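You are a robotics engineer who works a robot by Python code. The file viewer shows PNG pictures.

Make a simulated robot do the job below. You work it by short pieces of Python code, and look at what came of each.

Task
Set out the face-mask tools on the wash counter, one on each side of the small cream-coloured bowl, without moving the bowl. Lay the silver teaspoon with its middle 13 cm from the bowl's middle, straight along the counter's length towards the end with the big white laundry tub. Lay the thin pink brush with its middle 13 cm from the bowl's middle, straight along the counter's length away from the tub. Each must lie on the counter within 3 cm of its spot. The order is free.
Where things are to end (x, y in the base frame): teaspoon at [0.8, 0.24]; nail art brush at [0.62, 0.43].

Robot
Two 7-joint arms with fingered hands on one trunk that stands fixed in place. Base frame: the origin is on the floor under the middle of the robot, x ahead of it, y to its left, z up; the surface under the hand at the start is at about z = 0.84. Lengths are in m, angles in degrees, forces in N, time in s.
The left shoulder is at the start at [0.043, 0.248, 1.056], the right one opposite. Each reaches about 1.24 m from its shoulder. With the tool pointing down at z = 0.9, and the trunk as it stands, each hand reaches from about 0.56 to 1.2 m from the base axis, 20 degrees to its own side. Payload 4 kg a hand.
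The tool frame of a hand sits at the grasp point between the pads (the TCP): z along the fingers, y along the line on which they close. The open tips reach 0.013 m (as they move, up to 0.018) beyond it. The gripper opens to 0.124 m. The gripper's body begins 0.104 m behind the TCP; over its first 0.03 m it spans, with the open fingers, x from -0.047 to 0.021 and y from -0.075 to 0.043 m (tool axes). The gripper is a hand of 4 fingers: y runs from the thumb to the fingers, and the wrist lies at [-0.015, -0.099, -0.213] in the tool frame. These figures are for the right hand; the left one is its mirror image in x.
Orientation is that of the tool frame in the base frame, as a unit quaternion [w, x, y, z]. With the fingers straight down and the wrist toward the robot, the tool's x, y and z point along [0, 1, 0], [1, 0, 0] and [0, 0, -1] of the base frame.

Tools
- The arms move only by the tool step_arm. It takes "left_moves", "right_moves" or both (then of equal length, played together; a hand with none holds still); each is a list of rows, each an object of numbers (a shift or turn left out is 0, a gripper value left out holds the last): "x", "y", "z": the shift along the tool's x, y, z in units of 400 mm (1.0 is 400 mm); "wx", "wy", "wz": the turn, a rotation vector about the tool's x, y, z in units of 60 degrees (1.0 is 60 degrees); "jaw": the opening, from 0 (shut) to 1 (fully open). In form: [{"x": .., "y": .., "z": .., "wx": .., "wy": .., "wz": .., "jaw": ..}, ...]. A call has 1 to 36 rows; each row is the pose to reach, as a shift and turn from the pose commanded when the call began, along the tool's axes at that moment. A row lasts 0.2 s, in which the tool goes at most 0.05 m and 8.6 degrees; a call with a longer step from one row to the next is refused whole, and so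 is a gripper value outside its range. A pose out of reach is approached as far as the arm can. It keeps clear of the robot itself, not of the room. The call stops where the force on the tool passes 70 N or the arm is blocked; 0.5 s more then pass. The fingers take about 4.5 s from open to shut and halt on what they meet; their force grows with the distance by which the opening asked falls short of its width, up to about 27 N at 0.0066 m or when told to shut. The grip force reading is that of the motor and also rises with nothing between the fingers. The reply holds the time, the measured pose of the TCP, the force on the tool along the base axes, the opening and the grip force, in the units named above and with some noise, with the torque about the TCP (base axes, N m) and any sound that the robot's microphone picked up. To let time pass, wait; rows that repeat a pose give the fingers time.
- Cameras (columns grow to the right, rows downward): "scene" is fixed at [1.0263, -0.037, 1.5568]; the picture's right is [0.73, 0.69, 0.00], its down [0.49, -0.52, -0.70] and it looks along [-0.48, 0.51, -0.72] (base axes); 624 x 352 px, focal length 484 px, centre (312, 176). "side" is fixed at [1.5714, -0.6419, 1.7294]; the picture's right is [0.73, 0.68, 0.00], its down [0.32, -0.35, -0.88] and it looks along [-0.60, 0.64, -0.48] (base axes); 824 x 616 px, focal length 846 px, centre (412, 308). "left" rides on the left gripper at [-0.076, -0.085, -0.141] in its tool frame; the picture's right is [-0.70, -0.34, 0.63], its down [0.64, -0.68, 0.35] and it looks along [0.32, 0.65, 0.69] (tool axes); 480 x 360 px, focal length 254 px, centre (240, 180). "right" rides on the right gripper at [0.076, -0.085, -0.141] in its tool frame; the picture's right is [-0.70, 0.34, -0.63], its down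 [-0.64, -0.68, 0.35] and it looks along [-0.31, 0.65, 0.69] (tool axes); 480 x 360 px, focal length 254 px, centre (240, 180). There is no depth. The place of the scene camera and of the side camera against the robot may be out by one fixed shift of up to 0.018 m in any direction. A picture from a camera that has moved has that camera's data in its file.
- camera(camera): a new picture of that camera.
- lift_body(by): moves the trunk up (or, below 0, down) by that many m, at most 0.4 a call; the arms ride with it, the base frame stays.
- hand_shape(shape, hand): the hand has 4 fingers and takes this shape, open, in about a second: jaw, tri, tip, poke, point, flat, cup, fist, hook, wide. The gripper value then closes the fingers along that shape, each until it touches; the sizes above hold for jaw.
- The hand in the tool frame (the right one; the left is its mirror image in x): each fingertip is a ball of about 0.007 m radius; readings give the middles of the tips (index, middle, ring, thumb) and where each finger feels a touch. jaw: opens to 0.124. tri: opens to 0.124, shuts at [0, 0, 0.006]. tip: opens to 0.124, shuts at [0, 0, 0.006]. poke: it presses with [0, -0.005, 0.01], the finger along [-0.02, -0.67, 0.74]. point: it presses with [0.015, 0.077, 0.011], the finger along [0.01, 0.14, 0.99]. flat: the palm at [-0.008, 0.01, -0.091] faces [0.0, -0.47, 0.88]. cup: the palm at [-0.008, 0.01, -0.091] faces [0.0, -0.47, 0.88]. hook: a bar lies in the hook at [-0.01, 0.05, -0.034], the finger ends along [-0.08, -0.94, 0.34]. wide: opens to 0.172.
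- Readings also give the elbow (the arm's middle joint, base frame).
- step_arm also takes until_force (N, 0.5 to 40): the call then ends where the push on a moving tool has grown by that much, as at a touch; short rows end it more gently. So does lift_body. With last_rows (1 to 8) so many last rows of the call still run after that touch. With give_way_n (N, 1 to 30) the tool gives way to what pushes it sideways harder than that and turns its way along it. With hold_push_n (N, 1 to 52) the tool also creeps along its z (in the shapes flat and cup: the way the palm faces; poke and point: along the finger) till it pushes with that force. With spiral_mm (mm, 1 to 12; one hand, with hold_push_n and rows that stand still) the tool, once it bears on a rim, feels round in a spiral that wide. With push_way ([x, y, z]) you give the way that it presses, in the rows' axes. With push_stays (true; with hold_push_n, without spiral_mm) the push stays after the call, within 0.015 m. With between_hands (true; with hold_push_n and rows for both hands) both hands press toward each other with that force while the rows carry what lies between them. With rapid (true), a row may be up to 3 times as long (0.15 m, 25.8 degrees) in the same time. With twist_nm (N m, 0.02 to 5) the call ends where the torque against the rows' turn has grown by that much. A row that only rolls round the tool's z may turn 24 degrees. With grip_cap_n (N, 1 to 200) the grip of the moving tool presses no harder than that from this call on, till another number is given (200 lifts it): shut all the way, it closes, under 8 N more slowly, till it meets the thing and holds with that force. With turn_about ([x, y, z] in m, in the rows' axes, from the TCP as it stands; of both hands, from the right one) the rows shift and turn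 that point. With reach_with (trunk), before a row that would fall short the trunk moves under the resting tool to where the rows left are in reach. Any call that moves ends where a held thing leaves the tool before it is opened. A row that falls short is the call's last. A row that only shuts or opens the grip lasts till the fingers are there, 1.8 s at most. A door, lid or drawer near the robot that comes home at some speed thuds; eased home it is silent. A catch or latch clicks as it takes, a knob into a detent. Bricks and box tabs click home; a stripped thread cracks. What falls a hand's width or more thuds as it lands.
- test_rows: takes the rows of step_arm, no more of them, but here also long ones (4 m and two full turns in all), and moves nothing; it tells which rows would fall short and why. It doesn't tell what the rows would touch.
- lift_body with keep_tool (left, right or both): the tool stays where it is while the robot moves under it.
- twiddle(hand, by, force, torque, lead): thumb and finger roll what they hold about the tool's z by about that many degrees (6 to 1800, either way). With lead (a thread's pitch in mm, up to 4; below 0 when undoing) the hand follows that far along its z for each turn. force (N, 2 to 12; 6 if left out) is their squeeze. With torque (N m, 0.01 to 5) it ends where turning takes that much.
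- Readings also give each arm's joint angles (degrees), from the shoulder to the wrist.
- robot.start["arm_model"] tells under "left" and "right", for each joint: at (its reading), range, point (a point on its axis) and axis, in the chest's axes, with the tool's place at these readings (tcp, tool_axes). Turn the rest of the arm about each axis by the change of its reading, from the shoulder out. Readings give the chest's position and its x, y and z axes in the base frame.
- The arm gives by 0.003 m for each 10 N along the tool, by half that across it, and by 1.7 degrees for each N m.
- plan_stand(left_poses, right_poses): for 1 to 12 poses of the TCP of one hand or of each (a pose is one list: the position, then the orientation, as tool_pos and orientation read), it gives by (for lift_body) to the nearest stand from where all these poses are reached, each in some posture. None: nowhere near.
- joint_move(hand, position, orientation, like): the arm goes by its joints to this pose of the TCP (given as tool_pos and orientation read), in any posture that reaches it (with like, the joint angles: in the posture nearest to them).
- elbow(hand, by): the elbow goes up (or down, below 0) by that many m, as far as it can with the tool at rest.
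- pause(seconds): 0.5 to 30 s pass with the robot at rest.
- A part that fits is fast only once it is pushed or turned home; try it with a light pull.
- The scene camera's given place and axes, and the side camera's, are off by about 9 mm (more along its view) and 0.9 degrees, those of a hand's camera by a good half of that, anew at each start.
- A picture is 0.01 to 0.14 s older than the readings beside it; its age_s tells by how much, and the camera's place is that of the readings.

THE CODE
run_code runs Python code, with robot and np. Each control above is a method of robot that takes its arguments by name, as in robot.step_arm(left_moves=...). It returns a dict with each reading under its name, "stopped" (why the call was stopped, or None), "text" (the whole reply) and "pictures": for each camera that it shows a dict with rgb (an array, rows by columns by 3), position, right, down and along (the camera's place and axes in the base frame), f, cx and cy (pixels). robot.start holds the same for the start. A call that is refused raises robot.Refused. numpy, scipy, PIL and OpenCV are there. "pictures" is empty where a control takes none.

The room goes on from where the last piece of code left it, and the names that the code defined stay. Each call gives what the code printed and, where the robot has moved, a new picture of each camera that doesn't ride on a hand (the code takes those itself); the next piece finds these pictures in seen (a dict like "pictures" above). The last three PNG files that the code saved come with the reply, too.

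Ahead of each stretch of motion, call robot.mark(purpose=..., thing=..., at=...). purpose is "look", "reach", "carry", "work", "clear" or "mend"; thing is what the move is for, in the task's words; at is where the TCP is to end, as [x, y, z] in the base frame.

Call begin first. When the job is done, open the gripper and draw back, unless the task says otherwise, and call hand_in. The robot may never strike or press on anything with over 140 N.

Request:
begin()

```text
The code runs in /workdir/runs/start0.
time_s: 0.0
left_tool_pos: [0.544, 0.5615, 1.0799]
left_orientation: [-0.001, 0.707, 0.707, -0.001]
left_wrist_force: [-1.6, -0.1, 1.0]
left_ft_torque: [0.02, 0.01, -0.01]
left_finger_gap: 0.1238
left_gripper_force: 0.2
left_shape: jaw
left_fingertips: [[-0.008, 0.0693, 0.005], [0.0094, 0.0687, 0.0049], [0.0258, 0.0696, 0.0001], [-0.0002, -0.0685, 0.0009]]
left_joint angles: [23.4, 85.9, 20.1, 119.6, 85.2, -89.4, 28.1]
left_elbow: [0.0849, 0.769, 1.0412]
right_tool_pos: [0.8501, 0.0602, 1.0836]
right_orientation: [0.0, 0.707, 0.707, -0.002]
right_wrist_force: [-1.4, -1.2, 0.2]
right_ft_torque: [0.04, 0.01, 0.04]
right_finger_gap: 0.1238
right_gripper_force: 0.1
right_shape: jaw
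right_fingertips: [[0.0076, 0.0688, 0.0048], [-0.0094, 0.0687, 0.0048], [-0.0261, 0.0703, -0.0006], [0.0009, -0.069, 0.0008]]
right_joint angles: [106.1, 16.6, -71.6, 83.2, -119.8, 94.4, -119.2]
right_elbow: [0.5448, -0.3607, 1.1285]
trunk travel left (down, up): [-0.219, 0.258]
chest position: [0.0084, 0.0041, 1.0599]
chest axes: [[0.9864, -0.0006, -0.1645], [0.0, 1.0, -0.0038], [0.1645, 0.0037, 0.9864]]
at 0 s; pictures: scene, side
```

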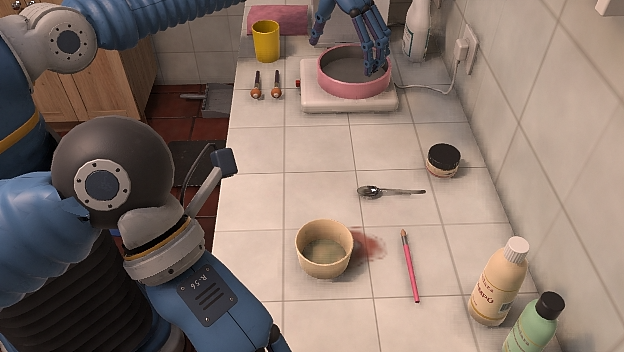

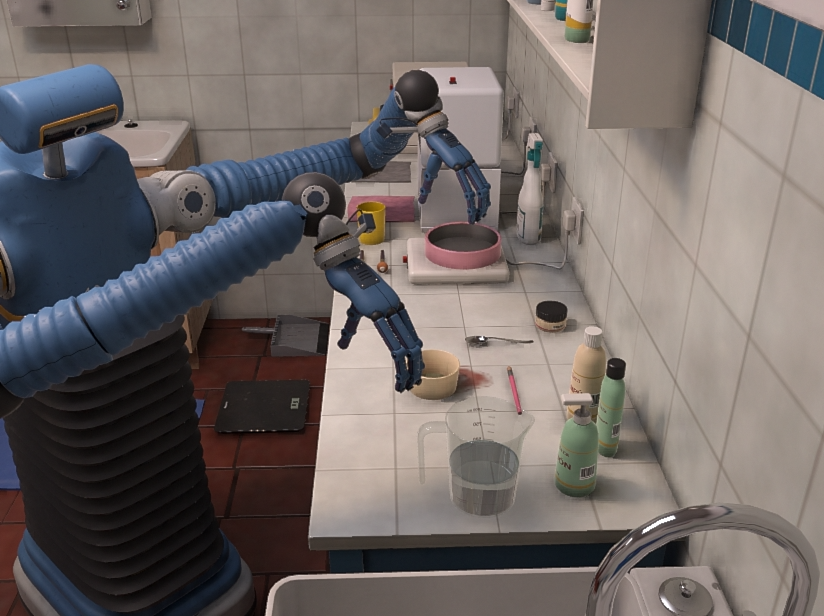

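```python
from PIL import Image
import json
S=robot.start
print(S.keys())
for k,v in S['pictures'].items(): print(k,{a:b for a,b in v.items() if a!='rgb'})
P={}
for c in ['scene','side','left','right']:
    r=robot.camera(camera=c); P[c]=r['pictures'][c]
    print(c,{a:b for a,b in P[c].items() if a!='rgb'})
def up(p,box,s,name):
    im=Image.fromarray(np.asarray(p['rgb']).astype(np.uint8)).crop(box); im=im.resize((im.width*s,im.height*s),Image.BICUBIC); im.save(name)
up(P['scene'],(270,130,510,330),5,'a.png')
up(P['left'],(0,0,480,360),2,'l.png')
up(P['right'],(0,0,480,360),2,'r.png')
print(S['arm_model'])
```

```text
dict_keys(['stopped', 'text', 'time_s', 'left_tool_pos', 'left_orientation', 'left_wrist_force', 'left_ft_torque', 'left_finger_gap', 'left_gripper_force', 'left_shape', 'left_fingertips', 'left_joint angles', 'left_elbow', 'right_tool_pos', 'right_orientation', 'right_wrist_force', 'right_ft_torque', 'right_finger_gap', 'right_gripper_force', 'right_shape', 'right_fingertips', 'right_joint angles', 'right_elbow', 'trunk travel left (down, up)', 'chest position', 'chest axes', 'pictures', 'arm_model'])
scene {'position': array([ 1.0263, -0.037 ,  1.5568]), 'right': array([0.7281, 0.6855, 0.    ]), 'down': array([ 0.4927, -0.5234, -0.6952]), 'along': array([-0.4765,  0.5062, -0.7188]), 'f': 483.6, 'cx': 312.0, 'cy': 176.0, 'age_s': 0.078}
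right {'position': array([0.7636, 0.1361, 1.2243]), 'right': array([ 0.3364, -0.6962,  0.6341]), 'down': array([-0.682 , -0.6445, -0.3456]), 'along': array([ 0.6493, -0.3162, -0.6916]), 'f': 254.3, 'cx': 240.0, 'cy': 180.0, 'age_s': 0.047}
left {'position': array([0.46  , 0.4859, 1.2225]), 'right': array([-0.3381, -0.6961, -0.6333]), 'down': array([-0.6811,  0.6454, -0.3458]), 'along': array([ 0.6495,  0.3144, -0.6923]), 'f': 254.3, 'cx': 240.0, 'cy': 180.0, 'age_s': 0.027}
side {'position': array([ 1.5714, -0.6419,  1.7294]), 'right': array([0.7312, 0.6822, 0.    ]), 'down': array([ 0.3247, -0.348 , -0.8795]), 'along': array([-0.6  ,  0.643, -0.476]), 'f': 846.2, 'cx': 412.0, 'cy': 308.0, 'age_s': 0.04}
scene {'position': array([ 1.0263, -0.037 ,  1.5568]), 'right': array([0.7281, 0.6855, 0.    ]), 'down': array([ 0.4927, -0.5234, -0.6952]), 'along': array([-0.4765,  0.5062, -0.7188]), 'f': 483.6, 'cx': 312.0, 'cy': 176.0, 'age_s': 0.078}
side {'position': array([ 1.5714, -0.6419,  1.7294]), 'right': array([0.7312, 0.6822, 0.    ]), 'down': array([ 0.3247, -0.348 , -0.8795]), 'along': array([-0.6  ,  0.643, -0.476]), 'f': 846.2, 'cx': 412.0, 'cy': 308.0, 'age_s': 0.04}
left {'position': array([0.46  , 0.4859, 1.2225]), 'right': array([-0.3381, -0.6961, -0.6333]), 'down': array([-0.6811,  0.6454, -0.3458]), 'along': array([ 0.6495,  0.3144, -0.6923]), 'f': 254.3, 'cx': 240.0, 'cy': 180.0, 'age_s': 0.027}
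right {'position': array([0.7636, 0.1361, 1.2243]), 'right': array([ 0.3364, -0.6962,  0.6341]), 'down': array([-0.682 , -0.6445, -0.3456]), 'along': array([ 0.6493, -0.3162, -0.6916]), 'f': 254.3, 'cx': 240.0, 'cy': 180.0, 'age_s': 0.047}
{'left': {'at': [23.41, 85.95, 20.14, 119.64, 85.19, -89.38, 28.08], 'range': [[-66.0, 170.0], [-23.0, 147.0], [-147.0, 147.0], [2.0, 144.0], [-164.0, 164.0], [-115.0, 115.0], [-172.0, 172.0]], 'point': [[0.0344, 0.1588, 0.002], [0.0344, 0.2441, 0.0023], [0.0387, 0.3997, -0.0072], [0.0752, 0.7637, -0.0041], [0.1834, 0.723, 0.1034], [0.3837, 0.5682, 0.3095], [0.4237, 0.5685, 0.2718]], 'axis': [[0.0006, -1.0, -0.0037], [0.9157, -0.0009, 0.4018], [-0.0278, -0.9978, 0.061], [0.6916, -0.0632, -0.7196], [-0.6136, 0.4741, -0.6314], [-0.3218, -0.8804, -0.3484], [-0.7277, -0.0055, 0.6859]], 'slides': [False, False, False, False, False, False, False], 'tcp': [0.5173, 0.5547, 0.1159], 'tool_axes': [[-0.0012, 1.0, 0.0067], [0.9857, 0.0001, 0.1684], [0.1684, 0.0068, -0.9857]]}, 'right': {'at': [106.08, 16.57, -71.57, 83.19, -119.8, 94.38, -119.24], 'range': [[-66.0, 170.0], [-23.0, 147.0], [-147.0, 147.0], [2.0, 144.0], [-164.0, 164.0], [-115.0, 115.0], [-172.0, 172.0]], 'point': [[0.0346, -0.1667, 0.0008], [0.0347, -0.2521, 0.0004], [0.1782, -0.2966, 0.0424], [0.5192, -0.3674, 0.1543], [0.5945, -0.2484, 0.2257], [0.6852, 0.0348, 0.3602], [0.7252, 0.0351, 0.3225]], 'axis': [[0.0006, -1.0, -0.0037], [0.2817, 0.0038, -0.9595], [0.9198, -0.2856, 0.2689], [-0.3536, -0.3066, 0.8837], [0.2778, 0.8677, 0.4122], [-0.5994, 0.4919, -0.6315], [0.7273, 0.0052, -0.6863]], 'slides': [False, False, False, False, False, False, False], 'tcp': [0.8187, 0.0512, 0.1668], 'tool_axes': [[-0.0011, 1.0, 0.0064], [0.9858, 0.0, 0.1678], [0.1678, 0.0065, -0.9858]]}}
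at 0 s; pictures: a.png, l.png, r.png
```

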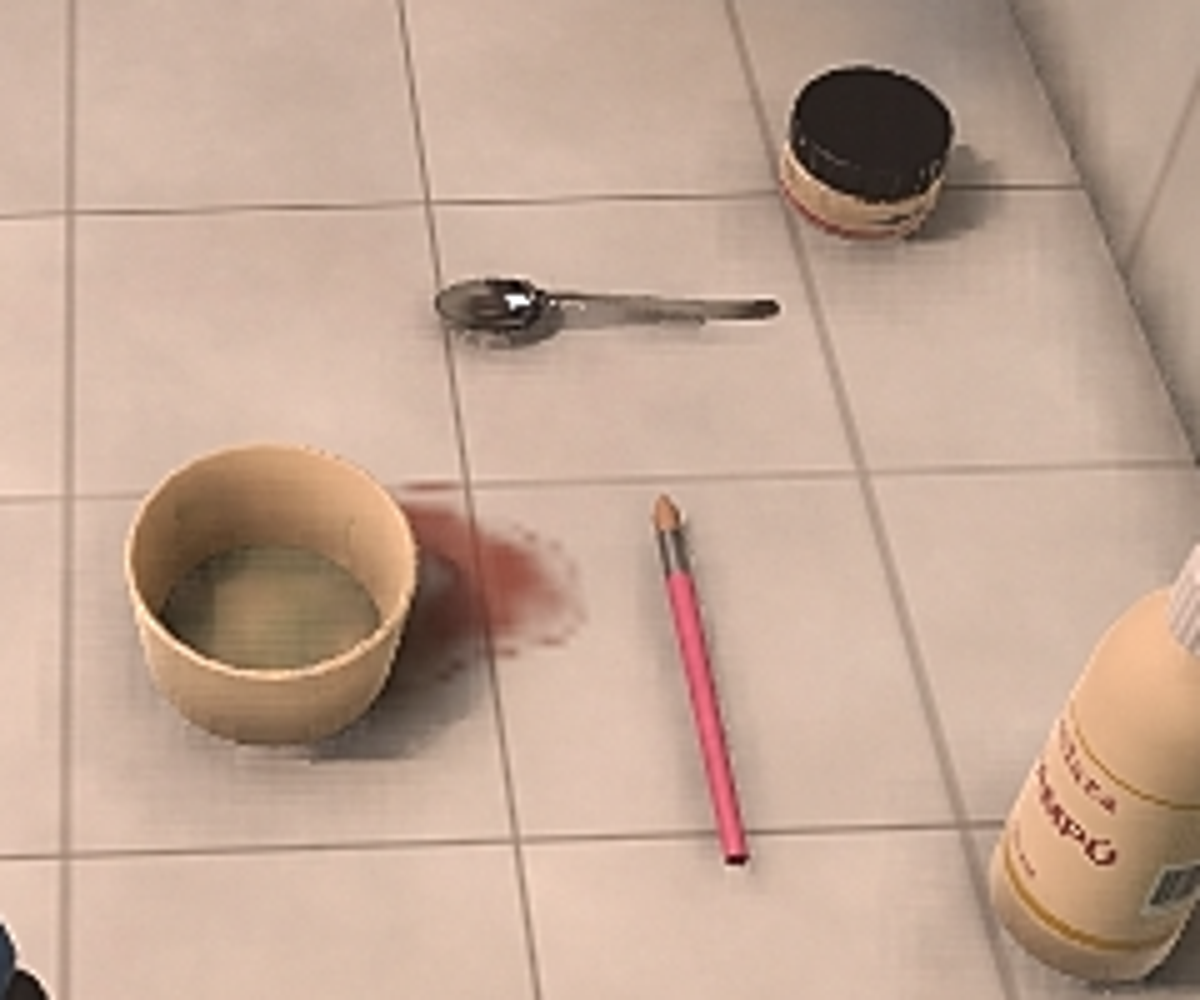

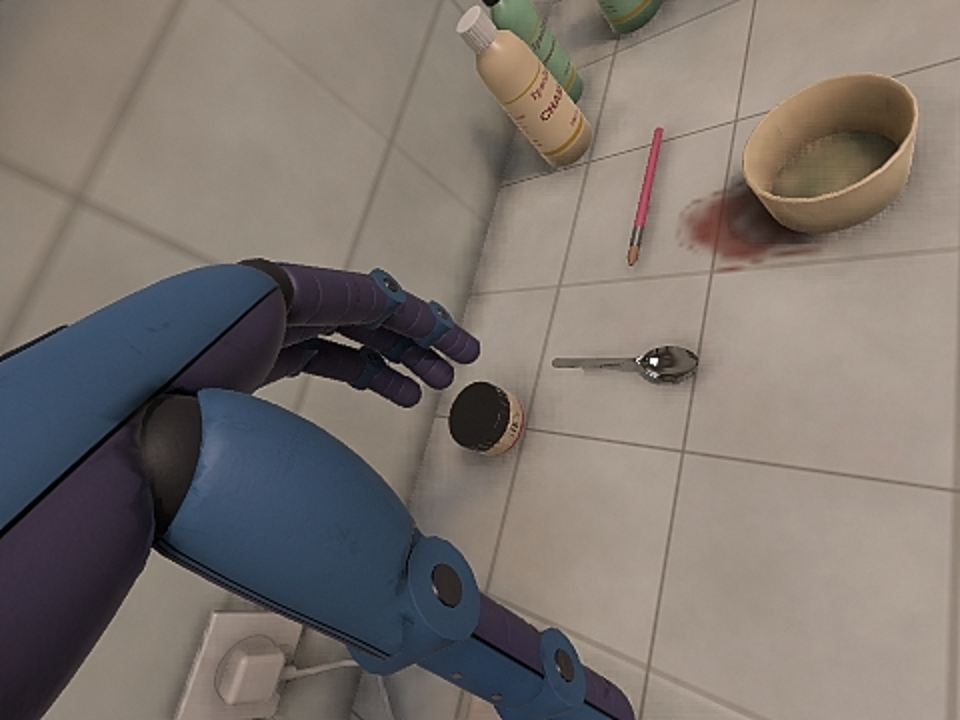

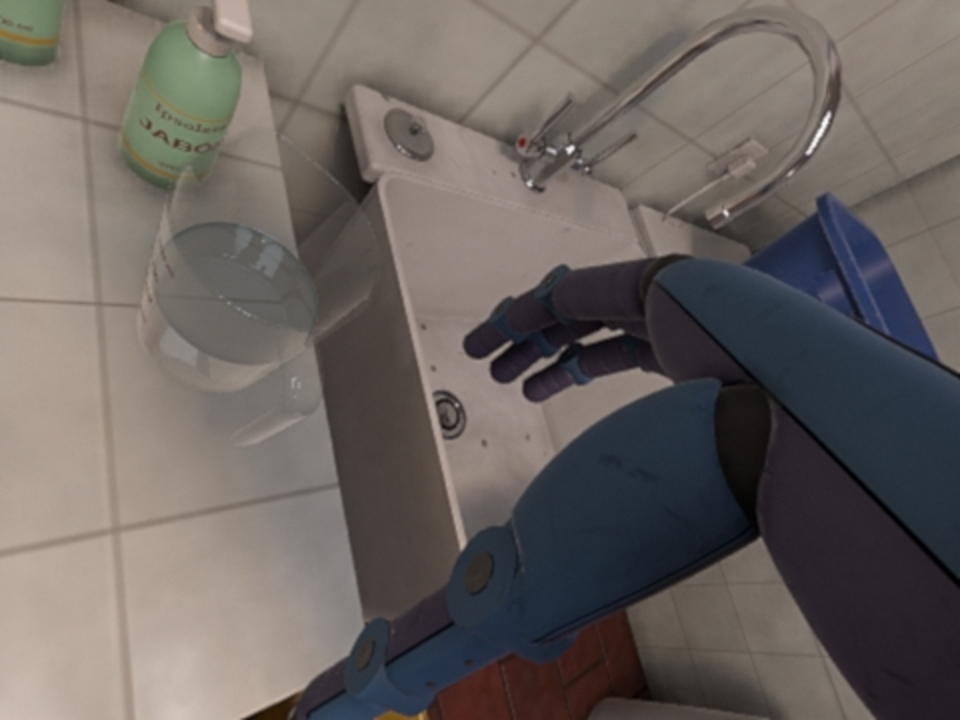

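```python
up(P['side'],(380,290,660,540),4,'a.png')
up(P['left'],(240,40,480,240),5,'l.png')
```

```text
at 0 s; pictures: a.png, l.png
```

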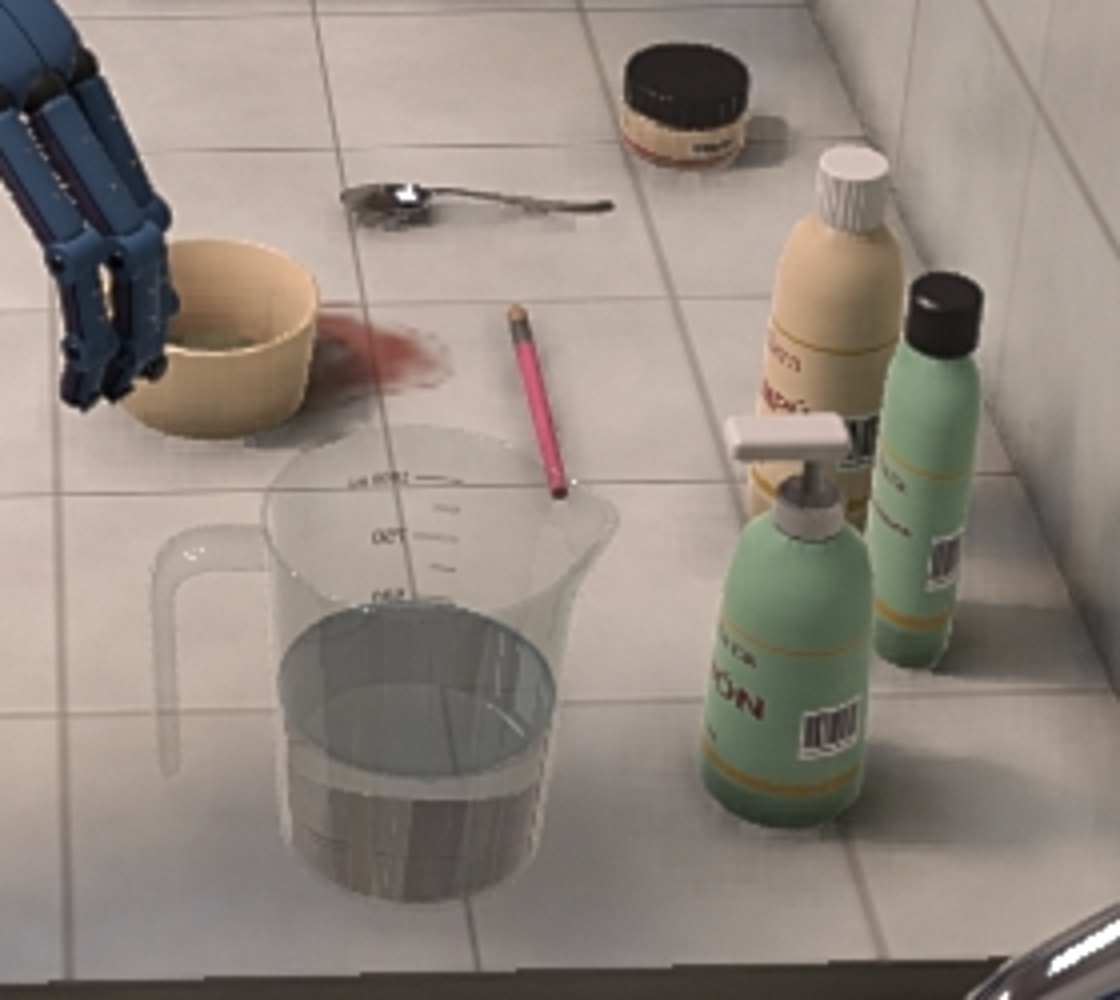

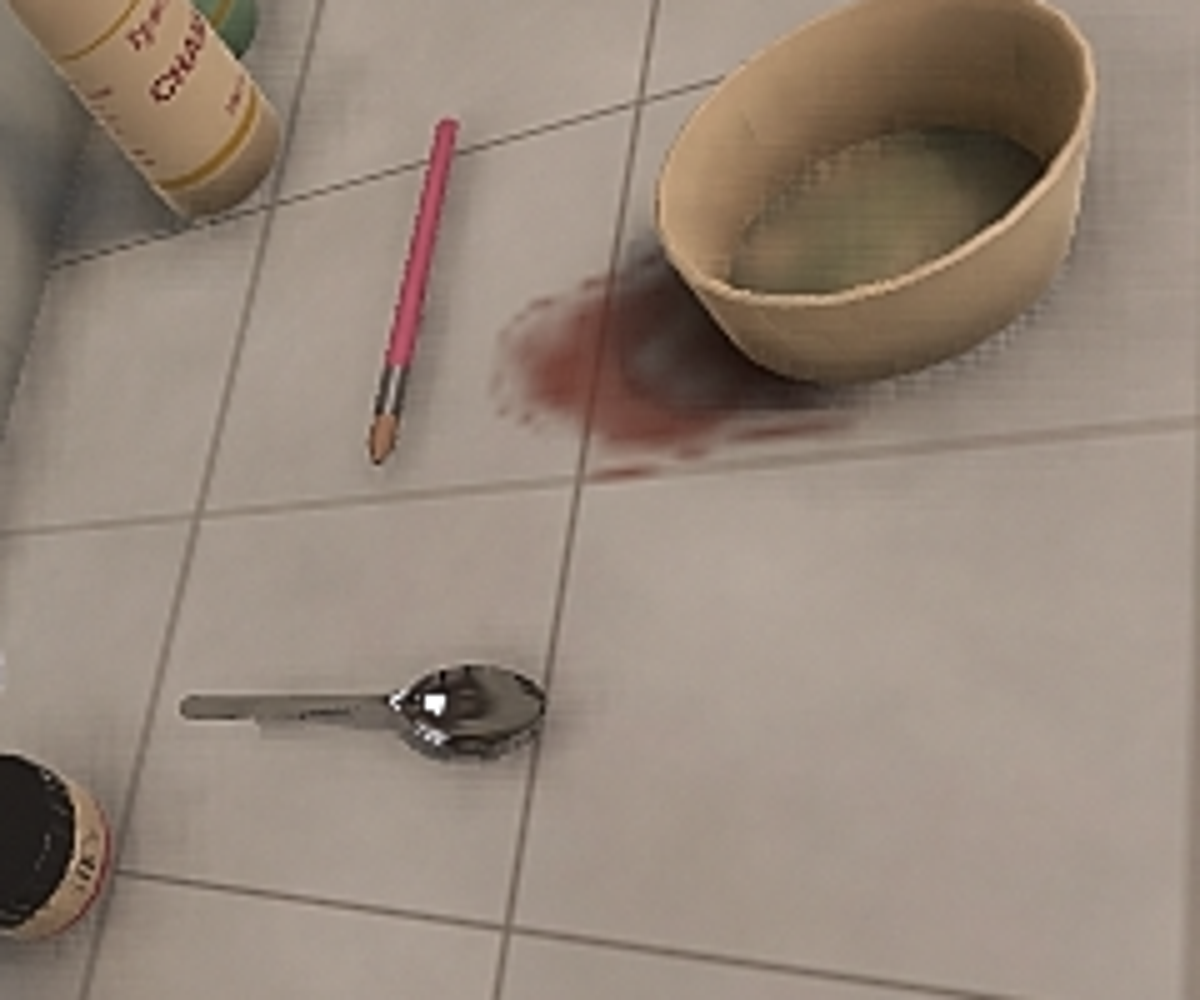

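```python
def ray(p,u,v):
    d=p['along']+p['right']*(u-p['cx'])/p['f']+p['down']*(v-p['cy'])/p['f']
    return np.array(p['position']),d/np.linalg.norm(d)
def onz(p,u,v,z):
    o,d=ray(p,u,v); return o+d*(z-o[2])/d[2]
def proj(p,X):
    d=np.array(X)-p['position']; a=d@p['along']
    return np.array([p['cx']+p['f']*(d@p['right'])/a,p['cy']+p['f']*(d@p['down'])/a])
def tri(rs):
    A=np.zeros((3,3));b=np.zeros(3)
    for o,d in rs:
        M=np.eye(3)-np.outer(d,d);A+=M;b+=M@o
    X=np.linalg.solve(A,b)
    return X,[float(np.linalg.norm(np.cross(X-o,d))) for o,d in rs]
sc=lambda x,y:(270+x/5,130+y/5)
sd=lambda x,y:(380+x/4,290+y/4)
lf=lambda x,y:(240+x/5,40+y/5)
F={
'spoon_handle':dict(scene=sc(779,308),side=sd(613,205),left=lf(181,707)),
'spoon_tip':dict(scene=sc(435,303),side=sd(342,196),left=lf(547,704)),
'spoon_neck':dict(scene=sc(548,298),side=sd(432,191),left=lf(395,702)),
'brush_tip':dict(scene=sc(664,494),side=sd(514,305),left=lf(378,464)),
'brush_end':dict(scene=sc(736,860),side=sd(559,493),left=lf(448,122)),
'tA':dict(scene=sc(431,203),side=sd(336,148),left=lf(508,930)),
'tB':dict(scene=sc(466,484),side=sd(362,302),left=lf(582,481)),
'tC':dict(scene=sc(863,473),side=sd(667,297),left=lf(199,517)),
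'tD':dict(scene=sc(516,839),side=sd(395,486),left=lf(639,102)),
'tE':dict(scene=sc(961,824),left=lf(272,207)),
}
np.set_printoptions(precision=4,suppress=True)
for k,f in F.items():
    X,e=tri([ray(P[c],*uv) for c,uv in f.items()])
    print(k,X,np.round(e,4),{c:onz(P[c],*uv,0.84)[:2] for c,uv in f.items()})
```

```text
spoon_handle [0.7476 0.5914 0.8515] [0.0072 0.0098 0.0041] {'scene': array([0.7466, 0.5922]), 'side': array([0.7309, 0.6247]), 'left': array([0.7514, 0.5926])}
spoon_tip [0.6517 0.493  0.8615] [0.0076 0.0092 0.0037] {'scene': array([0.6447, 0.5   ]), 'side': array([0.6231, 0.5365]), 'left': array([0.6588, 0.4926])}
spoon_neck [0.6831 0.526  0.8625] [0.0085 0.0093 0.0028] {'scene': array([0.676 , 0.5332]), 'side': array([0.6539, 0.5723]), 'left': array([0.6936, 0.5285])}
brush_tip [0.7699 0.4814 0.8539] [0.0063 0.0085 0.0039] {'scene': array([0.7683, 0.4841]), 'side': array([0.7521, 0.5132]), 'left': array([0.7764, 0.4801])}
brush_end [0.8755 0.376  0.8518] [0.0058 0.0075 0.0033] {'scene': array([0.8752, 0.3763]), 'side': array([0.8626, 0.4012]), 'left': array([0.8837, 0.3728])}
tA [0.6079 0.543  0.851 ] [0.008  0.0088 0.0035] {'scene': array([0.6075, 0.5424]), 'side': array([0.5887, 0.5729]), 'left': array([0.6085, 0.544 ])}
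tB [0.7114 0.4392 0.8496] [0.0074 0.0084 0.0033] {'scene': array([0.7116, 0.4372]), 'side': array([0.6959, 0.4646]), 'left': array([0.7137, 0.4381])}
tC [0.8157 0.5441 0.8485] [0.0064 0.0087 0.0041] {'scene': array([0.8169, 0.5435]), 'side': array([0.8026, 0.5704]), 'left': array([0.8182, 0.544 ])}
tD [0.8171 0.3352 0.8483] [0.0063 0.0071 0.003 ] {'scene': array([0.8176, 0.3328]), 'side': array([0.8054, 0.3552]), 'left': array([0.8208, 0.333 ])}
tE [0.9224 0.4389 0.8408] [0.0005 0.0005] {'scene': array([0.9221, 0.4388]), 'left': array([0.9239, 0.4392])}
at 0 s; pictures: none, as the robot has not moved
```

```python
from scipy.optimize import least_squares
from scipy.spatial.transform import Rotation as Rot
for k,f in F.items():
    X,e=tri([ray(P[c],*uv) for c,uv in f.items() if c!='side'])
    print(k,X,np.round(e,4))
cams=['scene','side','left']
def adj(p,x):
    R=Rot.from_rotvec(x[3:6]); q=dict(p); q['position']=p['position']+x[:3]
    for a in ['right','down','along']: q[a]=R.apply(p[a])
    return q
keys=list(F)
def res(x):
    out=[]
    Q={c:adj(P[c],x[6*i:6*i+6]) for i,c in enumerate(cams)}
    for i,c in enumerate(cams):
        s=0.55 if c=='left' else 1
        out+=list(x[6*i:6*i+3]/(0.003 if c=='left' else 0.009)); out+=list(x[6*i+3:6*i+6]/np.radians(0.55*s))
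    z=x[18]; out.append((z-0.84)/0.005)
    for j,k in enumerate(keys):
        X=x[19+3*j:22+3*j]
        if k[0]=='t': out.append((X[2]-z)/0.0002)
        for c,uv in F[k].items(): out+=list((proj(Q[c],X)-uv)/0.4)
    return np.array(out)
x0=np.r_[np.zeros(18),0.84,np.concatenate([onz(P['scene'],*F[k]['scene'],0.84) for k in keys])]
s=least_squares(res,x0); x=s.x
print(s.cost,x[:18].reshape(3,6),x[18])
for j,k in enumerate(keys): print(k,x[19+3*j:22+3*j])
Q={c:adj(P[c],x[6*i:6*i+6]) for i,c in enumerate(cams)}
CAL={c:x[6*i:6*i+6].copy() for i,c in enumerate(cams)}
def T(**f): 
    X,e=tri([ray(Q[c],*uv) for c,uv in f.items()]); return X,np.round(e,4)
print('bowl rim ctr',T(scene=sc(272,561),left=(830/2,139/2)))
print('jar top',T(scene=sc(872,120),side=sd(686,70),left=(476/2,415/2)))
print('shampoo top',T(scene=(518,244),side=sd(853,163),left=(471/2,20/2)))
print('green top',T(scene=(552,300),side=sd(947,290)))
print('jug base',onz(Q['side'],*sd(412,825),0.84),'soap base',onz(Q['side'],*sd(785,775),0.84))
print('wall',onz(Q['scene'],*sc(1085,187),.84),onz(Q['scene'],*sc(1198,462),.84))
print('front edge',onz(Q['scene'],230,125,.84),onz(Q['scene'],214,230,.84))
for z in [0.96,0.98,1.0,1.02]: print('jug rim',z,onz(Q['side'],*sd(420,515),z),onz(Q['side'],*sd(262,515),z),onz(Q['side'],*sd(620,515),z),onz(Q['side'],*sd(160,550),z))
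print('pan',onz(Q['scene'],354,62,0.92), 'hotplate corner',onz(Q['scene'],398,110,0.84),onz(Q['scene'],302,112,0.84))
```

```text
spoon_handle [0.7481 0.5907 0.8433] [0.0011 0.0011]
spoon_tip [0.6516 0.4916 0.8524] [0.001 0.001]
spoon_neck [0.6834 0.5249 0.8538] [0.0025 0.0025]
brush_tip [0.7708 0.4799 0.8464] [0.0004 0.0004]
brush_end [0.8767 0.3739 0.8457] [0.0008 0.0008]
tA [0.6078 0.5432 0.8401] [0.0009 0.0009]
tB [0.7124 0.4375 0.8409] [0.001 0.001]
tC [0.8172 0.5435 0.8407] [0.0004 0.0004]
tD [0.8186 0.3329 0.8415] [0.001 0.001]
tE [0.9224 0.4389 0.8408] [0.0005 0.0005]
10.039874052331676 [[ 0.0042 -0.0006 -0.0025  0.0033  0.0051 -0.0014]
 [-0.0006 -0.0003  0.0006 -0.0063 -0.0073  0.0028]
 [-0.0004  0.0001 -0.0003  0.0014 -0.0017 -0.0007]] 0.8414651118740794
spoon_handle [0.7491 0.5921 0.8438]
spoon_tip [0.6526 0.4932 0.8528]
spoon_neck [0.6844 0.5266 0.8544]
brush_tip [0.7717 0.4811 0.8466]
brush_end [0.8779 0.3748 0.8454]
tA [0.6082 0.5443 0.8415]
tB [0.7129 0.4388 0.8415]
tC [0.8177 0.5442 0.8415]
tD [0.8192 0.3339 0.8415]
tE [0.9234 0.4395 0.8414]
bowl rim ctr (array([0.7054, 0.3353, 0.8877]), array([0.0019, 0.0019]))
jar top (array([0.7334, 0.6709, 0.8826]), array([0.0002, 0.0019, 0.0017]))
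shampoo top (array([0.9649, 0.4397, 1.0199]), array([0.0004, 0.0017, 0.0019]))
green top (array([1.0356, 0.4   , 1.0081]), array([0.0009, 0.0009]))
jug base [0.9635 0.167  0.84  ] soap base [1.0524 0.2906 0.84  ]
wall [0.8025 0.7412 0.84  ] [0.9075 0.637  0.84  ]
front edge [0.3007 0.4621 0.84  ] [0.5143 0.2439 0.84  ]
jug rim 0.96 [0.9381 0.1952 0.96  ] [0.8944 0.1541 0.96  ] [0.9935 0.2473 0.96  ] [0.881  0.1115 0.96  ]
jug rim 0.98 [0.9546 0.1735 0.98  ] [0.912  0.1334 0.98  ] [1.0085 0.2242 0.98  ] [0.8989 0.0919 0.98  ]
jug rim 1.0 [0.971  0.1517 1.    ] [0.9295 0.1127 1.    ] [1.0235 0.2011 1.    ] [0.9169 0.0723 1.    ]
jug rim 1.02 [0.9874 0.13   1.02  ] [0.9471 0.092  1.02  ] [1.0385 0.178  1.02  ] [0.9348 0.0527 1.02  ]
pan [0.4177 0.7602 0.92  ] hotplate corner [0.5503 0.7721 0.84  ] [0.3884 0.6102 0.84  ]
at 0 s; pictures: none, as the robot has not moved
```

```python
R0=np.array([[0,1,0],[1,0,0],[0,0,-1.]])
def Ryaw(a): return Rot.from_euler('z',a,degrees=True).as_matrix()@R0
def q2R(q): return Rot.from_quat([q[1],q[2],q[3],q[0]]).as_matrix()
def R2q(R): 
    q=Rot.from_matrix(R).as_quat(); return [q[3],q[0],q[1],q[2]]
cmd={'p':np.array(S['left_tool_pos']),'R':q2R(S['left_orientation'])}
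def rows(poses,jaws=None):
    out=[]
    for i,(p,R) in enumerate(poses):
        d=cmd['R'].T@(np.array(p)-cmd['p'])/0.4
        w=np.degrees(Rot.from_matrix(cmd['R'].T@R).as_rotvec())/60
        r=dict(x=d[0],y=d[1],z=d[2],wx=w[0],wy=w[1],wz=w[2]); r={k:float(v) for k,v in r.items()}
        if jaws is not None and jaws[i] is not None: r['jaw']=float(jaws[i])
        out.append(r)
    return out
W=[([.701,.543,.91],-44),([.701,.543,.854],-44),([.72,.5,.95],-44),([.8,.24,.95],-44),([.8,.24,.854],-44),([.8,.24,.93],-44),([.825,.428,.92],45),([.825,.428,.854],45),([.825,.428,.94],45),([.617,.428,.94],-45),([.617,.428,.854],-45),([.56,.52,1.03],-20)]
t=robot.test_rows(left_moves=rows([(p,Ryaw(a)) for p,a in W])); print(t['text'])
# wall cabinet
v=np.array([1,1,0])/2**.5
o,d=ray(Q['side'],692,127); X=o+d*(1.092-o@v)/(d@v); print('cab corner at wall',X)
Y=onz(Q['side'],588,127,X[2]); print('cab front',Y,Y@v)
print('white box',T(side=(420,225),scene=(325,40)), onz(Q['side'],420,226,.84),onz(Q['side'],500,226,.84))
print('cup',onz(Q['scene'],267,55,.84))
```

```text
every row is in reach
left fingertips at the last pose, as now bent (base frame): [[0.62, 0.489, 1.028], [0.626, 0.505, 1.028], [0.633, 0.521, 1.033], [0.493, 0.544, 1.031]]
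cab corner at wall [1.0561 0.4882 1.3731]
cab front [0.9486 0.3867 1.3731] 0.944167377313012
white box (array([0.233 , 0.8384, 0.8704]), array([0.0165, 0.0165])) [0.1817 0.8701 0.84  ] [0.335  1.0146 0.84  ]
cup [0.1441 0.7251 0.84  ]
at 0 s; pictures: scene, side
```

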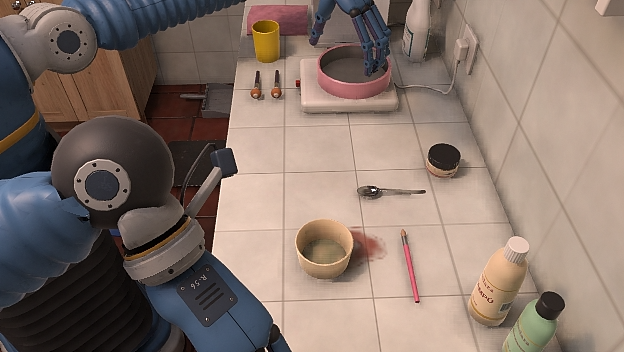

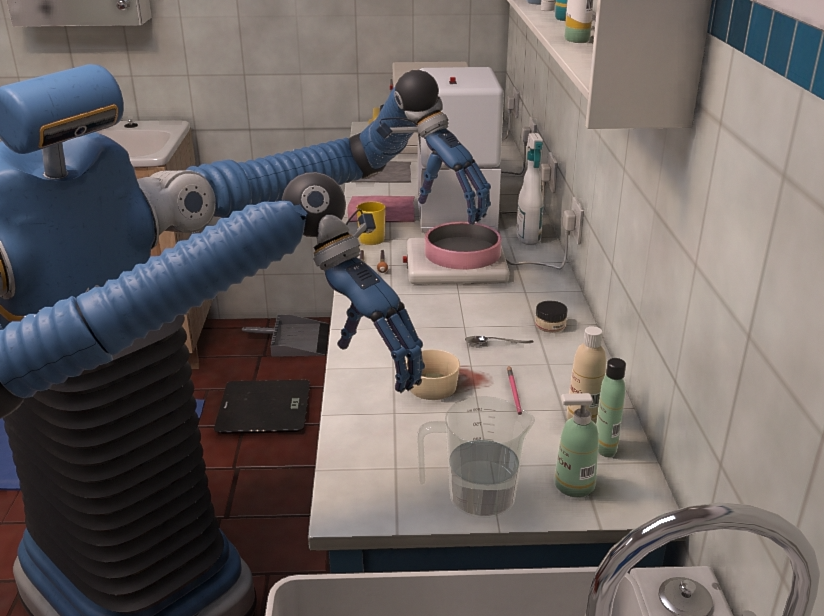

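```python
AM=S['arm_model']['left']
CP=np.array(S['chest position']); CA=np.array(S['chest axes'])
def fk(q,CP=CP,CA=CA):
    pts=[np.array(p) for p in AM['point']]; ax=[np.array(a) for a in AM['axis']]
    tcp=np.array(AM['tcp']); Rt=np.array(AM['tool_axes']).T
    for i in range(7):
        R=Rot.from_rotvec(ax[i]/np.linalg.norm(ax[i])*np.radians(q[i]-AM['at'][i])).as_matrix()
        for j in range(i+1,7): pts[j]=pts[i]+R@(pts[j]-pts[i]); ax[j]=R@ax[j]
        tcp=pts[i]+R@(tcp-pts[i]); Rt=R@Rt
    B=CA.T
    return CP+B@tcp,B@Rt,[CP+B@p for p in pts],[B@a for a in ax]
def ik(q,p,R):
    q=np.array(q,float)
    for _ in range(20):
        t,Rt,pts,ax=fk(q)
        e=np.r_[p-t,Rot.from_matrix(R@Rt.T).as_rotvec()]
        J=np.array([np.r_[np.cross(a,t-o),a] for a,o in zip(ax,pts)]).T
        q+=np.degrees(np.linalg.pinv(J)@e)
        if np.linalg.norm(e)<1e-5:break
    return q
q=np.array(AM['at']); print(fk(q)[0],fk(q)[2][3])
p0=cmd['p'];a0=0
for p,a in W:
    for s_ in np.linspace(0,1,11)[1:]:
        q=ik(q,p0+(np.array(p)-p0)*s_,Ryaw(a0+(a-a0)*s_))
    p0=np.array(p);a0=a
    print(p,a,q.round(0),'elbow',fk(q)[2][3],'wrist',fk(q)[2][5])
print(onz(Q['scene'],266,27,.94),T(scene=(266,27),side=(371,206)),T(scene=(354,63),side=(463,238)))
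```

```text
[0.5377 0.5589 1.087 ] [0.0819 0.7677 1.0406]
[0.701, 0.543, 0.91] -44 [-24. 110.  27.  99. 127. -48. -37.] elbow [0.1773 0.7306 1.1998] wrist [0.6401 0.6226 1.1232]
[0.701, 0.543, 0.854] -44 [-29. 110.  26.  99. 126. -43. -38.] elbow [0.1865 0.732  1.1856] wrist [0.6401 0.6226 1.0672]
[0.72, 0.5, 0.95] -44 [-25. 115.  29.  99. 129. -47. -33.] elbow [0.2016 0.711  1.2351] wrist [0.6591 0.5796 1.1632]
[0.8, 0.24, 0.95] -44 [-35. 141.  35.  99. 133. -31. -15.] elbow [0.3569 0.5586 1.3323] wrist [0.7391 0.3196 1.1632]
[0.8, 0.24, 0.854] -44 [-41. 142.  33. 100. 129. -22. -14.] elbow [0.3881 0.5514 1.3013] wrist [0.7391 0.3196 1.0672]
[0.8, 0.24, 0.93] -44 [-36. 141.  35.  99. 132. -29. -15.] elbow [0.3629 0.5577 1.3263] wrist [0.7391 0.3196 1.1432]
[0.825, 0.428, 0.92] 45 [-30. 184. -18.  97. 155. -17.  60.] elbow [0.3997 0.219  1.4342] wrist [0.7444 0.3685 1.1332]
[0.825, 0.428, 0.854] 45 [-36. 186. -20.  98. 156. -11.  63.] elbow [0.4344 0.2036 1.3966] wrist [0.7444 0.3685 1.0672]
[0.825, 0.428, 0.94] 45 [-29. 184. -17.  97. 155. -18.  59.] elbow [0.3892 0.2237 1.4442] wrist [0.7444 0.3685 1.1532]
[0.617, 0.428, 0.94] -45 [ -6. 116.  11. 117. 125. -39. -23.] elbow [0.1381 0.712  1.2734] wrist [0.5575 0.5086 1.1532]
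[0.617, 0.428, 0.854] -45 [-13. 116.   9. 118. 120. -30. -24.] elbow [0.1647 0.714  1.255 ] wrist [0.5575 0.5086 1.0672]
[0.56, 0.52, 1.03] -20 [ 22. 125. -13. 120. 123. -38.  -4.] elbow [0.0153 0.6796 1.3469] wrist [0.472  0.5679 1.2432]
[0.1697 0.707  0.94  ] (array([0.1714, 0.7044, 0.9421]), array([0.001, 0.001])) (array([0.4082, 0.7734, 0.907 ]), array([0.0003, 0.0003]))
at 0 s; pictures: none, as the robot has not moved
```

```python
from math import comb
def bez(C,s):
    C=np.array(C,float);n=len(C)-1
    return sum(comb(n,i)*(1-s)**(n-i)*s**i*C[i] for i in range(n+1))
def ease(t): return 0.5-0.5*np.cos(np.pi*t)
def path(ctrl,R1,n,rot=(0,1)):
    C=[cmd['p']]+[np.array(c,float) for c in ctrl]
    ss=np.linspace(0,1,300); pts=np.array([bez(C,s) for s in ss]); L=np.r_[0,np.cumsum(np.linalg.norm(np.diff(pts,axis=0),axis=1))]
    w=Rot.from_matrix(cmd['R'].T@R1).as_rotvec(); out=[]
    for i in range(1,n+1):
        t=i/n; s=np.interp(ease(t)*L[-1],L,ss)
        tr=ease(np.clip((t-rot[0])/(rot[1]-rot[0]),0,1))
        out.append((bez(C,s),cmd['R']@Rot.from_rotvec(w*tr).as_matrix()))
    return out
def show(r):
    print('stopped:',r['stopped'])
    for k in r:
        if k.startswith('left_') or k in('time_s','chest position','right_tool_pos') or 'sound' in k: print(' ',k,r[k])
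def go(poses,jaw=None,**kw):
    jaws=jaw if isinstance(jaw,(list,np.ndarray)) else [jaw]*len(poses)
    r=robot.step_arm(left_moves=rows(poses,jaws),**kw)
    if r['stopped']: cmd['p']=np.array(r['left_tool_pos']); cmd['R']=q2R(r['left_orientation'])
    else: cmd['p'],cmd['R']=np.array(poses[-1][0]),poses[-1][1]
    show(r); return r
def pic(c):
    p=robot.camera(camera=c)['pictures'][c]; return p
robot.mark(purpose='reach',thing='silver teaspoon',at=[0.700,0.542,0.856])
r=robot.hand_shape(shape='tri',hand='left'); print(r['left_fingertips'])
n=17
r=go(path([[0.66,0.55,1.03],[0.700,0.542,0.96],[0.700,0.542,0.89]],Ryaw(-44.3),n,(0,0.9)),list(np.linspace(1,0.25,n+1)[1:]))
L1=pic('left'); up(L1,(0,0,480,360),2,'l.png')
print(r['text'])
```

```text
[[-0.0092, 0.0687, 0.0054], [0.0094, 0.0687, 0.0049], [0.0241, -0.0116, -0.0643], [-0.0002, -0.0685, 0.0009]]
stopped: None
  time_s 5.6
  left_tool_pos [0.6976, 0.5418, 0.8946]
  left_orientation [0.0, 0.921, 0.391, 0.0]
  left_wrist_force [0.3, 0.0, -0.4]
  left_ft_torque [0.02, 0.0, 0.02]
  left_finger_gap 0.0312
  left_gripper_force 0.1
  left_shape tri
  left_fingertips [[-0.0083, 0.023, 0.0053], [0.0087, 0.0229, 0.0051], [0.0251, -0.0098, -0.0663], [0.0001, -0.0233, 0.0068]]
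  left_joint angles [-24.4, 108.4, 27.6, 100.4, 124.0, -47.6, -34.9]
  left_elbow [0.1671, 0.736, 1.1867]
  right_tool_pos [0.8498, 0.0599, 1.0838]
  chest position [0.0097, 0.0048, 1.0599]
time_s: 5.6
left_tool_pos: [0.6976, 0.5418, 0.8946]
left_orientation: [0.0, 0.921, 0.391, 0.0]
left_wrist_force: [0.3, 0.0, -0.4]
left_ft_torque: [0.02, 0.0, 0.02]
left_finger_gap: 0.0312
left_gripper_force: 0.1
left_shape: tri
left_fingertips: [[-0.0083, 0.023, 0.0053], [0.0087, 0.0229, 0.0051], [0.0251, -0.0098, -0.0663], [0.0001, -0.0233, 0.0068]]
left_joint angles: [-24.4, 108.4, 27.6, 100.4, 124.0, -47.6, -34.9]
left_elbow: [0.1671, 0.736, 1.1867]
right_tool_pos: [0.8498, 0.0599, 1.0838]
right_orientation: [0.0, 0.707, 0.707, -0.002]
right_wrist_force: [-0.1, 0.4, -0.4]
right_ft_torque: [-0.02, 0.02, 0.0]
right_finger_gap: 0.1238
right_gripper_force: 0.1
right_shape: jaw
right_fingertips: [[0.0076, 0.0688, 0.0048], [-0.0094, 0.0687, 0.0048], [-0.0261, 0.0703, -0.0006], [0.0009, -0.069, 0.0008]]
right_joint angles: [106.1, 16.6, -71.6, 83.3, -119.7, 94.5, -119.2]
right_elbow: [0.5447, -0.3625, 1.1289]
left joints allow a turn about the tool's z of: [150.0, -200.0]
trunk travel left (down, up): [-0.219, 0.258]
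chest position: [0.0097, 0.0048, 1.0599]
chest axes: [[0.9863, -0.0006, -0.1651], [0.0, 1.0, -0.0037], [0.1651, 0.0036, 0.9863]]
at 6 s; pictures: scene, side, l.png
```

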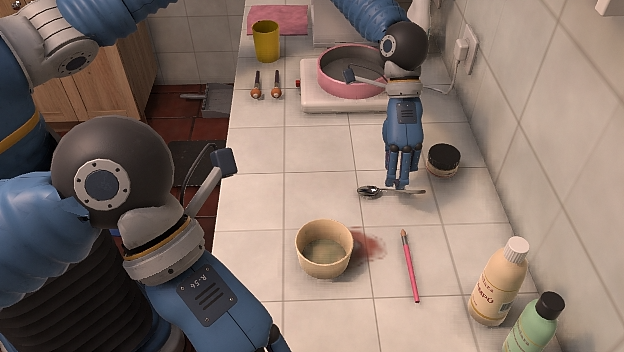

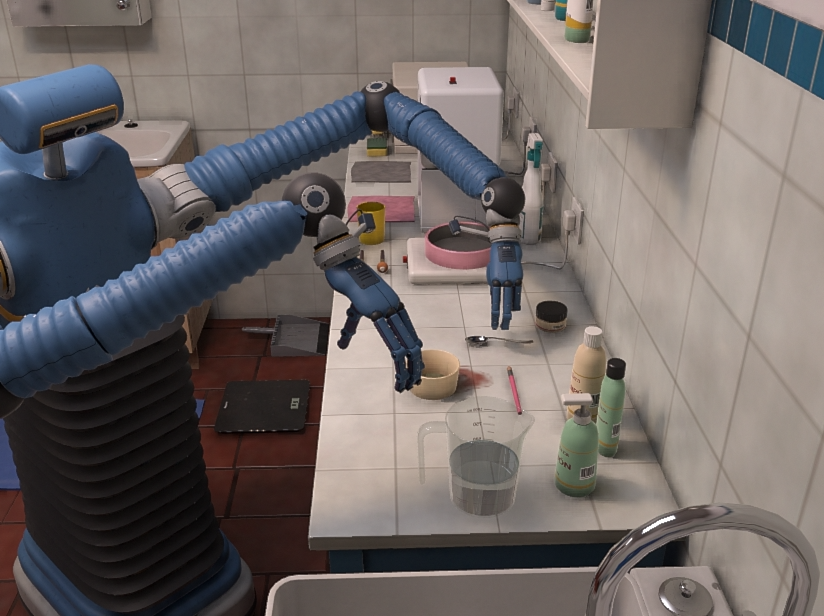

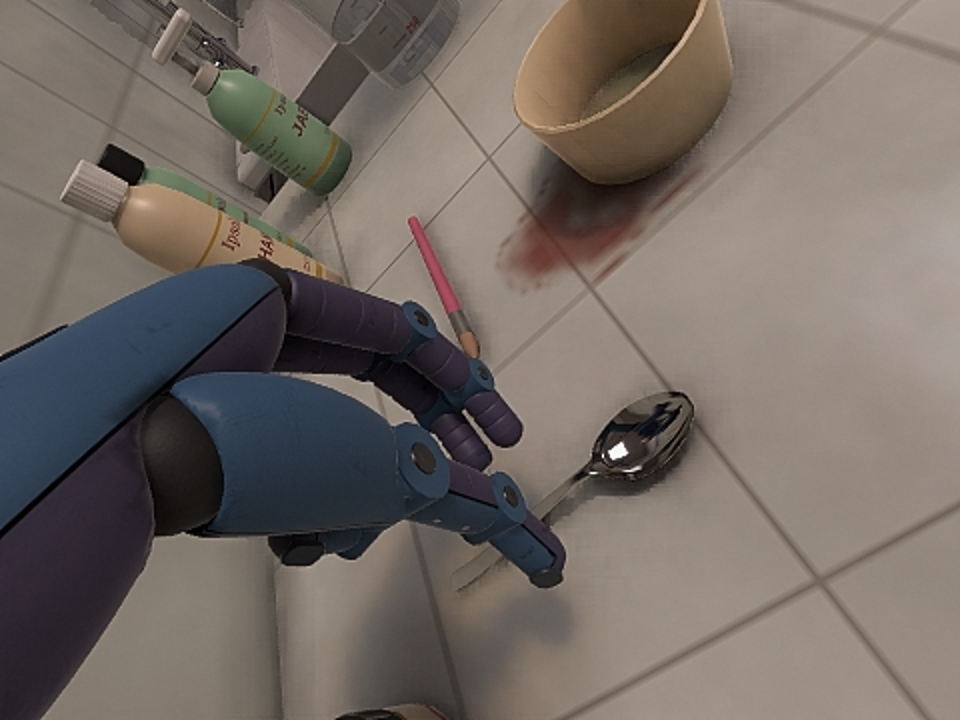

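```python
rr=robot.camera(camera='left'); print({k:v for k,v in rr.items() if k not in('pictures','text')})
L1=rr['pictures']['left']; print({a:b for a,b in L1.items() if a!='rgb'})
from PIL import ImageDraw
def over(p,box,s,pts,name):
    im=Image.fromarray(np.asarray(p['rgb']).astype(np.uint8)).crop(box); im=im.resize((im.width*s,im.height*s),Image.BICUBIC)
    d=ImageDraw.Draw(im)
    for X in pts:
        u,v=(proj(p,X)-box[:2])*s; d.ellipse([u-3,v-3,u+3,v+3],outline='lime')
    im.save(name)
PT={k:x[19+3*j:22+3*j] for j,k in enumerate(keys)}
tips=[np.array(r['left_tool_pos'])+q2R(r['left_orientation'])@t for t in np.array(r['left_fingertips'])]
over(L1,(190,70,430,310),5,list(PT.values())+tips,'l.png')
```

```text
{'stopped': None, 'taken': ''}
{'position': array([0.5841, 0.5465, 1.0376]), 'right': array([-0.7265, -0.2651, -0.634 ]), 'down': array([-0.0407,  0.9376, -0.3454]), 'along': array([ 0.686 , -0.2251, -0.6919]), 'f': 254.3, 'cx': 240.0, 'cy': 180.0, 'age_s': 0.04}
at 6 s; pictures: l.png
```

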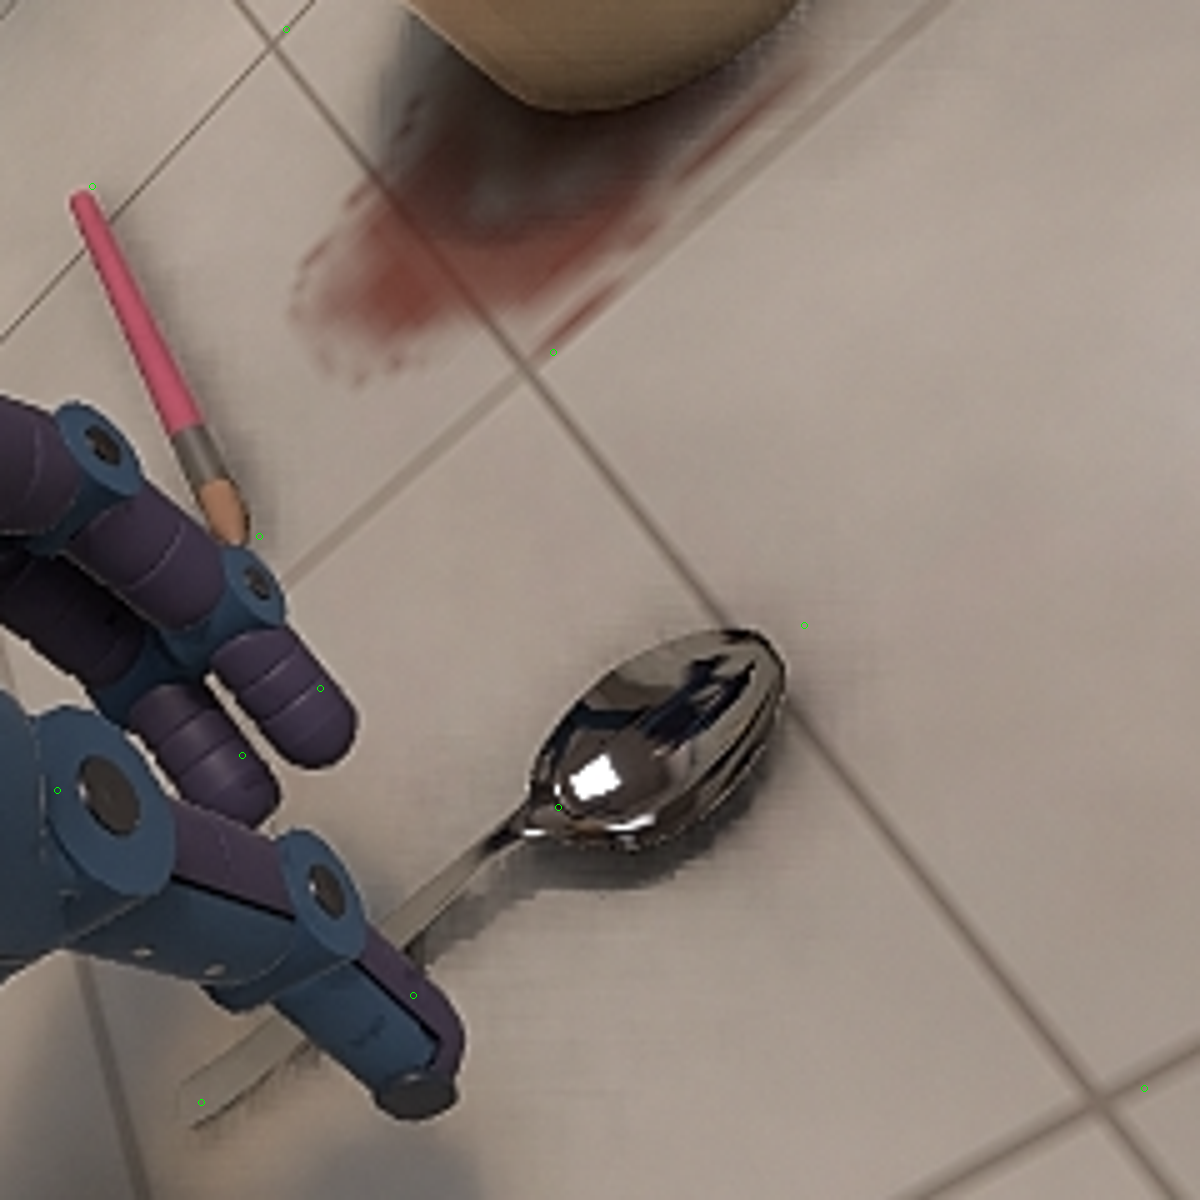

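```python
l1=lambda x,y:(190+x/5,70+y/5)
V={'scene':P['scene'],'side':P['side'],'left':P['left'],'left1':L1}
for k,uv in dict(spoon_handle=(186,1108),spoon_tip=(775,645),spoon_neck=(522,820),brush_tip=(241,549),brush_end=(80,198),tA=(1098,1103),tB=(530,371),tD=(273,43)).items(): F[k]['left1']=l1(*uv)
known=[('left1',tips[0],l1(316,728)),('left1',tips[1],l1(240,790)),('left1',tips[3],l1(415,1043))]
def adjc(p,x):
    B=np.array([p['right'],p['down'],p['along']]).T
    return adj(p,np.r_[B@x[:3],B@x[3:]])
def bundle():
    keys=list(F)
    idx=lambda c:0 if c.startswith('scene') else 1 if c.startswith('side') else 2
    def res(x):
        out=[]
        Q={c:adjc(V[c],x[6*idx(c):6*idx(c)+6]) for c in V}
        for i in range(3):
            out+=list(x[6*i:6*i+3]/(0.003 if i==2 else 0.009)); out+=list(x[6*i+3:6*i+6]/np.radians(0.35 if i==2 else 0.6))
        z=x[18]; out.append((z-ZP[0])/ZP[1])
        for j,k in enumerate(keys):
            X=x[19+3*j:22+3*j]
            if k[0]=='t': out.append((X[2]-z)/0.0002)
            for c,uv in F[k].items(): out+=list((proj(Q[c],X)-uv)/(0.4 if k[0]=='t' else 0.8))
        for c,X,uv in known: out+=list((proj(Q[c],X)-uv)/1.2)
        return np.array(out)
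    x0=np.r_[np.zeros(18),0.84,np.concatenate([onz(V[list(F[k])[0]],*list(F[k].values())[0],0.84) for k in keys])]
    s=least_squares(res,x0); x=s.x
    print(s.cost,x[:18].reshape(3,6),x[18])
    return {k:x[19+3*j:22+3*j] for j,k in enumerate(keys)},{c:x[6*i:6*i+6] for i,c in enumerate(cams)}
ZP=(0.84,0.005)
PT,CAL=bundle()
for k in PT: print(k,PT[k])
m=(PT['spoon_handle']+PT['spoon_tip'])/2; d=PT['spoon_handle']-PT['spoon_tip']; print(m,np.degrees(np.arctan2(d[1],d[0])))
```

```text
9.66718215320295 [[ 0.0053  0.0061 -0.0042  0.0035 -0.0003  0.0019]
 [ 0.0005  0.0018 -0.0031 -0.0098 -0.0007 -0.0016]
 [ 0.0016 -0.005   0.0024  0.0023 -0.0055  0.0016]] 0.841652984567139
spoon_handle [0.755  0.5889 0.8436]
spoon_tip [0.6583 0.4909 0.8525]
spoon_neck [0.6912 0.5239 0.855 ]
brush_tip [0.7779 0.4785 0.8469]
brush_end [0.8839 0.3721 0.8462]
tA [0.6144 0.5417 0.8416]
tB [0.7189 0.4365 0.8416]
tC [0.8238 0.5416 0.8417]
tD [0.8251 0.3313 0.8417]
tE [0.9293 0.437  0.8417]
[0.7066 0.5399 0.848 ] 45.365551567476274
at 6 s; pictures: none, as the robot has not moved
```

```python
cmd['p']=np.array([0.6976,0.5418,0.8948]); cmd['R']=q2R(r['left_orientation'])
robot.mark(purpose='reach',thing='silver teaspoon',at=[0.706,0.5395,0.8565])
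r=go(path([[0.706,0.5395,0.88],[0.706,0.5395,0.8565]],Ryaw(-44.6),8),until_force=3)
L2=adjc(pic('left'),CAL['left'])
def tipsof(r): return [np.array(r['left_tool_pos'])+q2R(r['left_orientation'])@t for t in np.array(r['left_fingertips'])]
over(L2,(170,120,410,340),5,list(PT.values())+tipsof(r),'l.png')
up(pic('side'),(440,280,580,380),8,'a.png')
```

```text
stopped: None
  time_s 8.0
  left_tool_pos [0.7068, 0.5398, 0.8547]
  left_orientation [0.001, 0.923, 0.385, -0.001]
  left_wrist_force [0.1, -0.3, -0.3]
  left_ft_torque [0.0, 0.01, -0.01]
  left_finger_gap 0.0314
  left_gripper_force 0.0
  left_shape tri
  left_fingertips [[-0.0083, 0.023, 0.0053], [0.0087, 0.0229, 0.0051], [0.0251, -0.0098, -0.0663], [0.0001, -0.0233, 0.0068]]
  left_joint angles [-29.5, 109.4, 28.3, 99.4, 125.3, -44.0, -37.6]
  left_elbow [0.1857, 0.7326, 1.1808]
  right_tool_pos [0.8497, 0.06, 1.0838]
  chest position [0.0097, 0.0049, 1.0599]
at 8 s; pictures: scene, side, l.png, a.png
```

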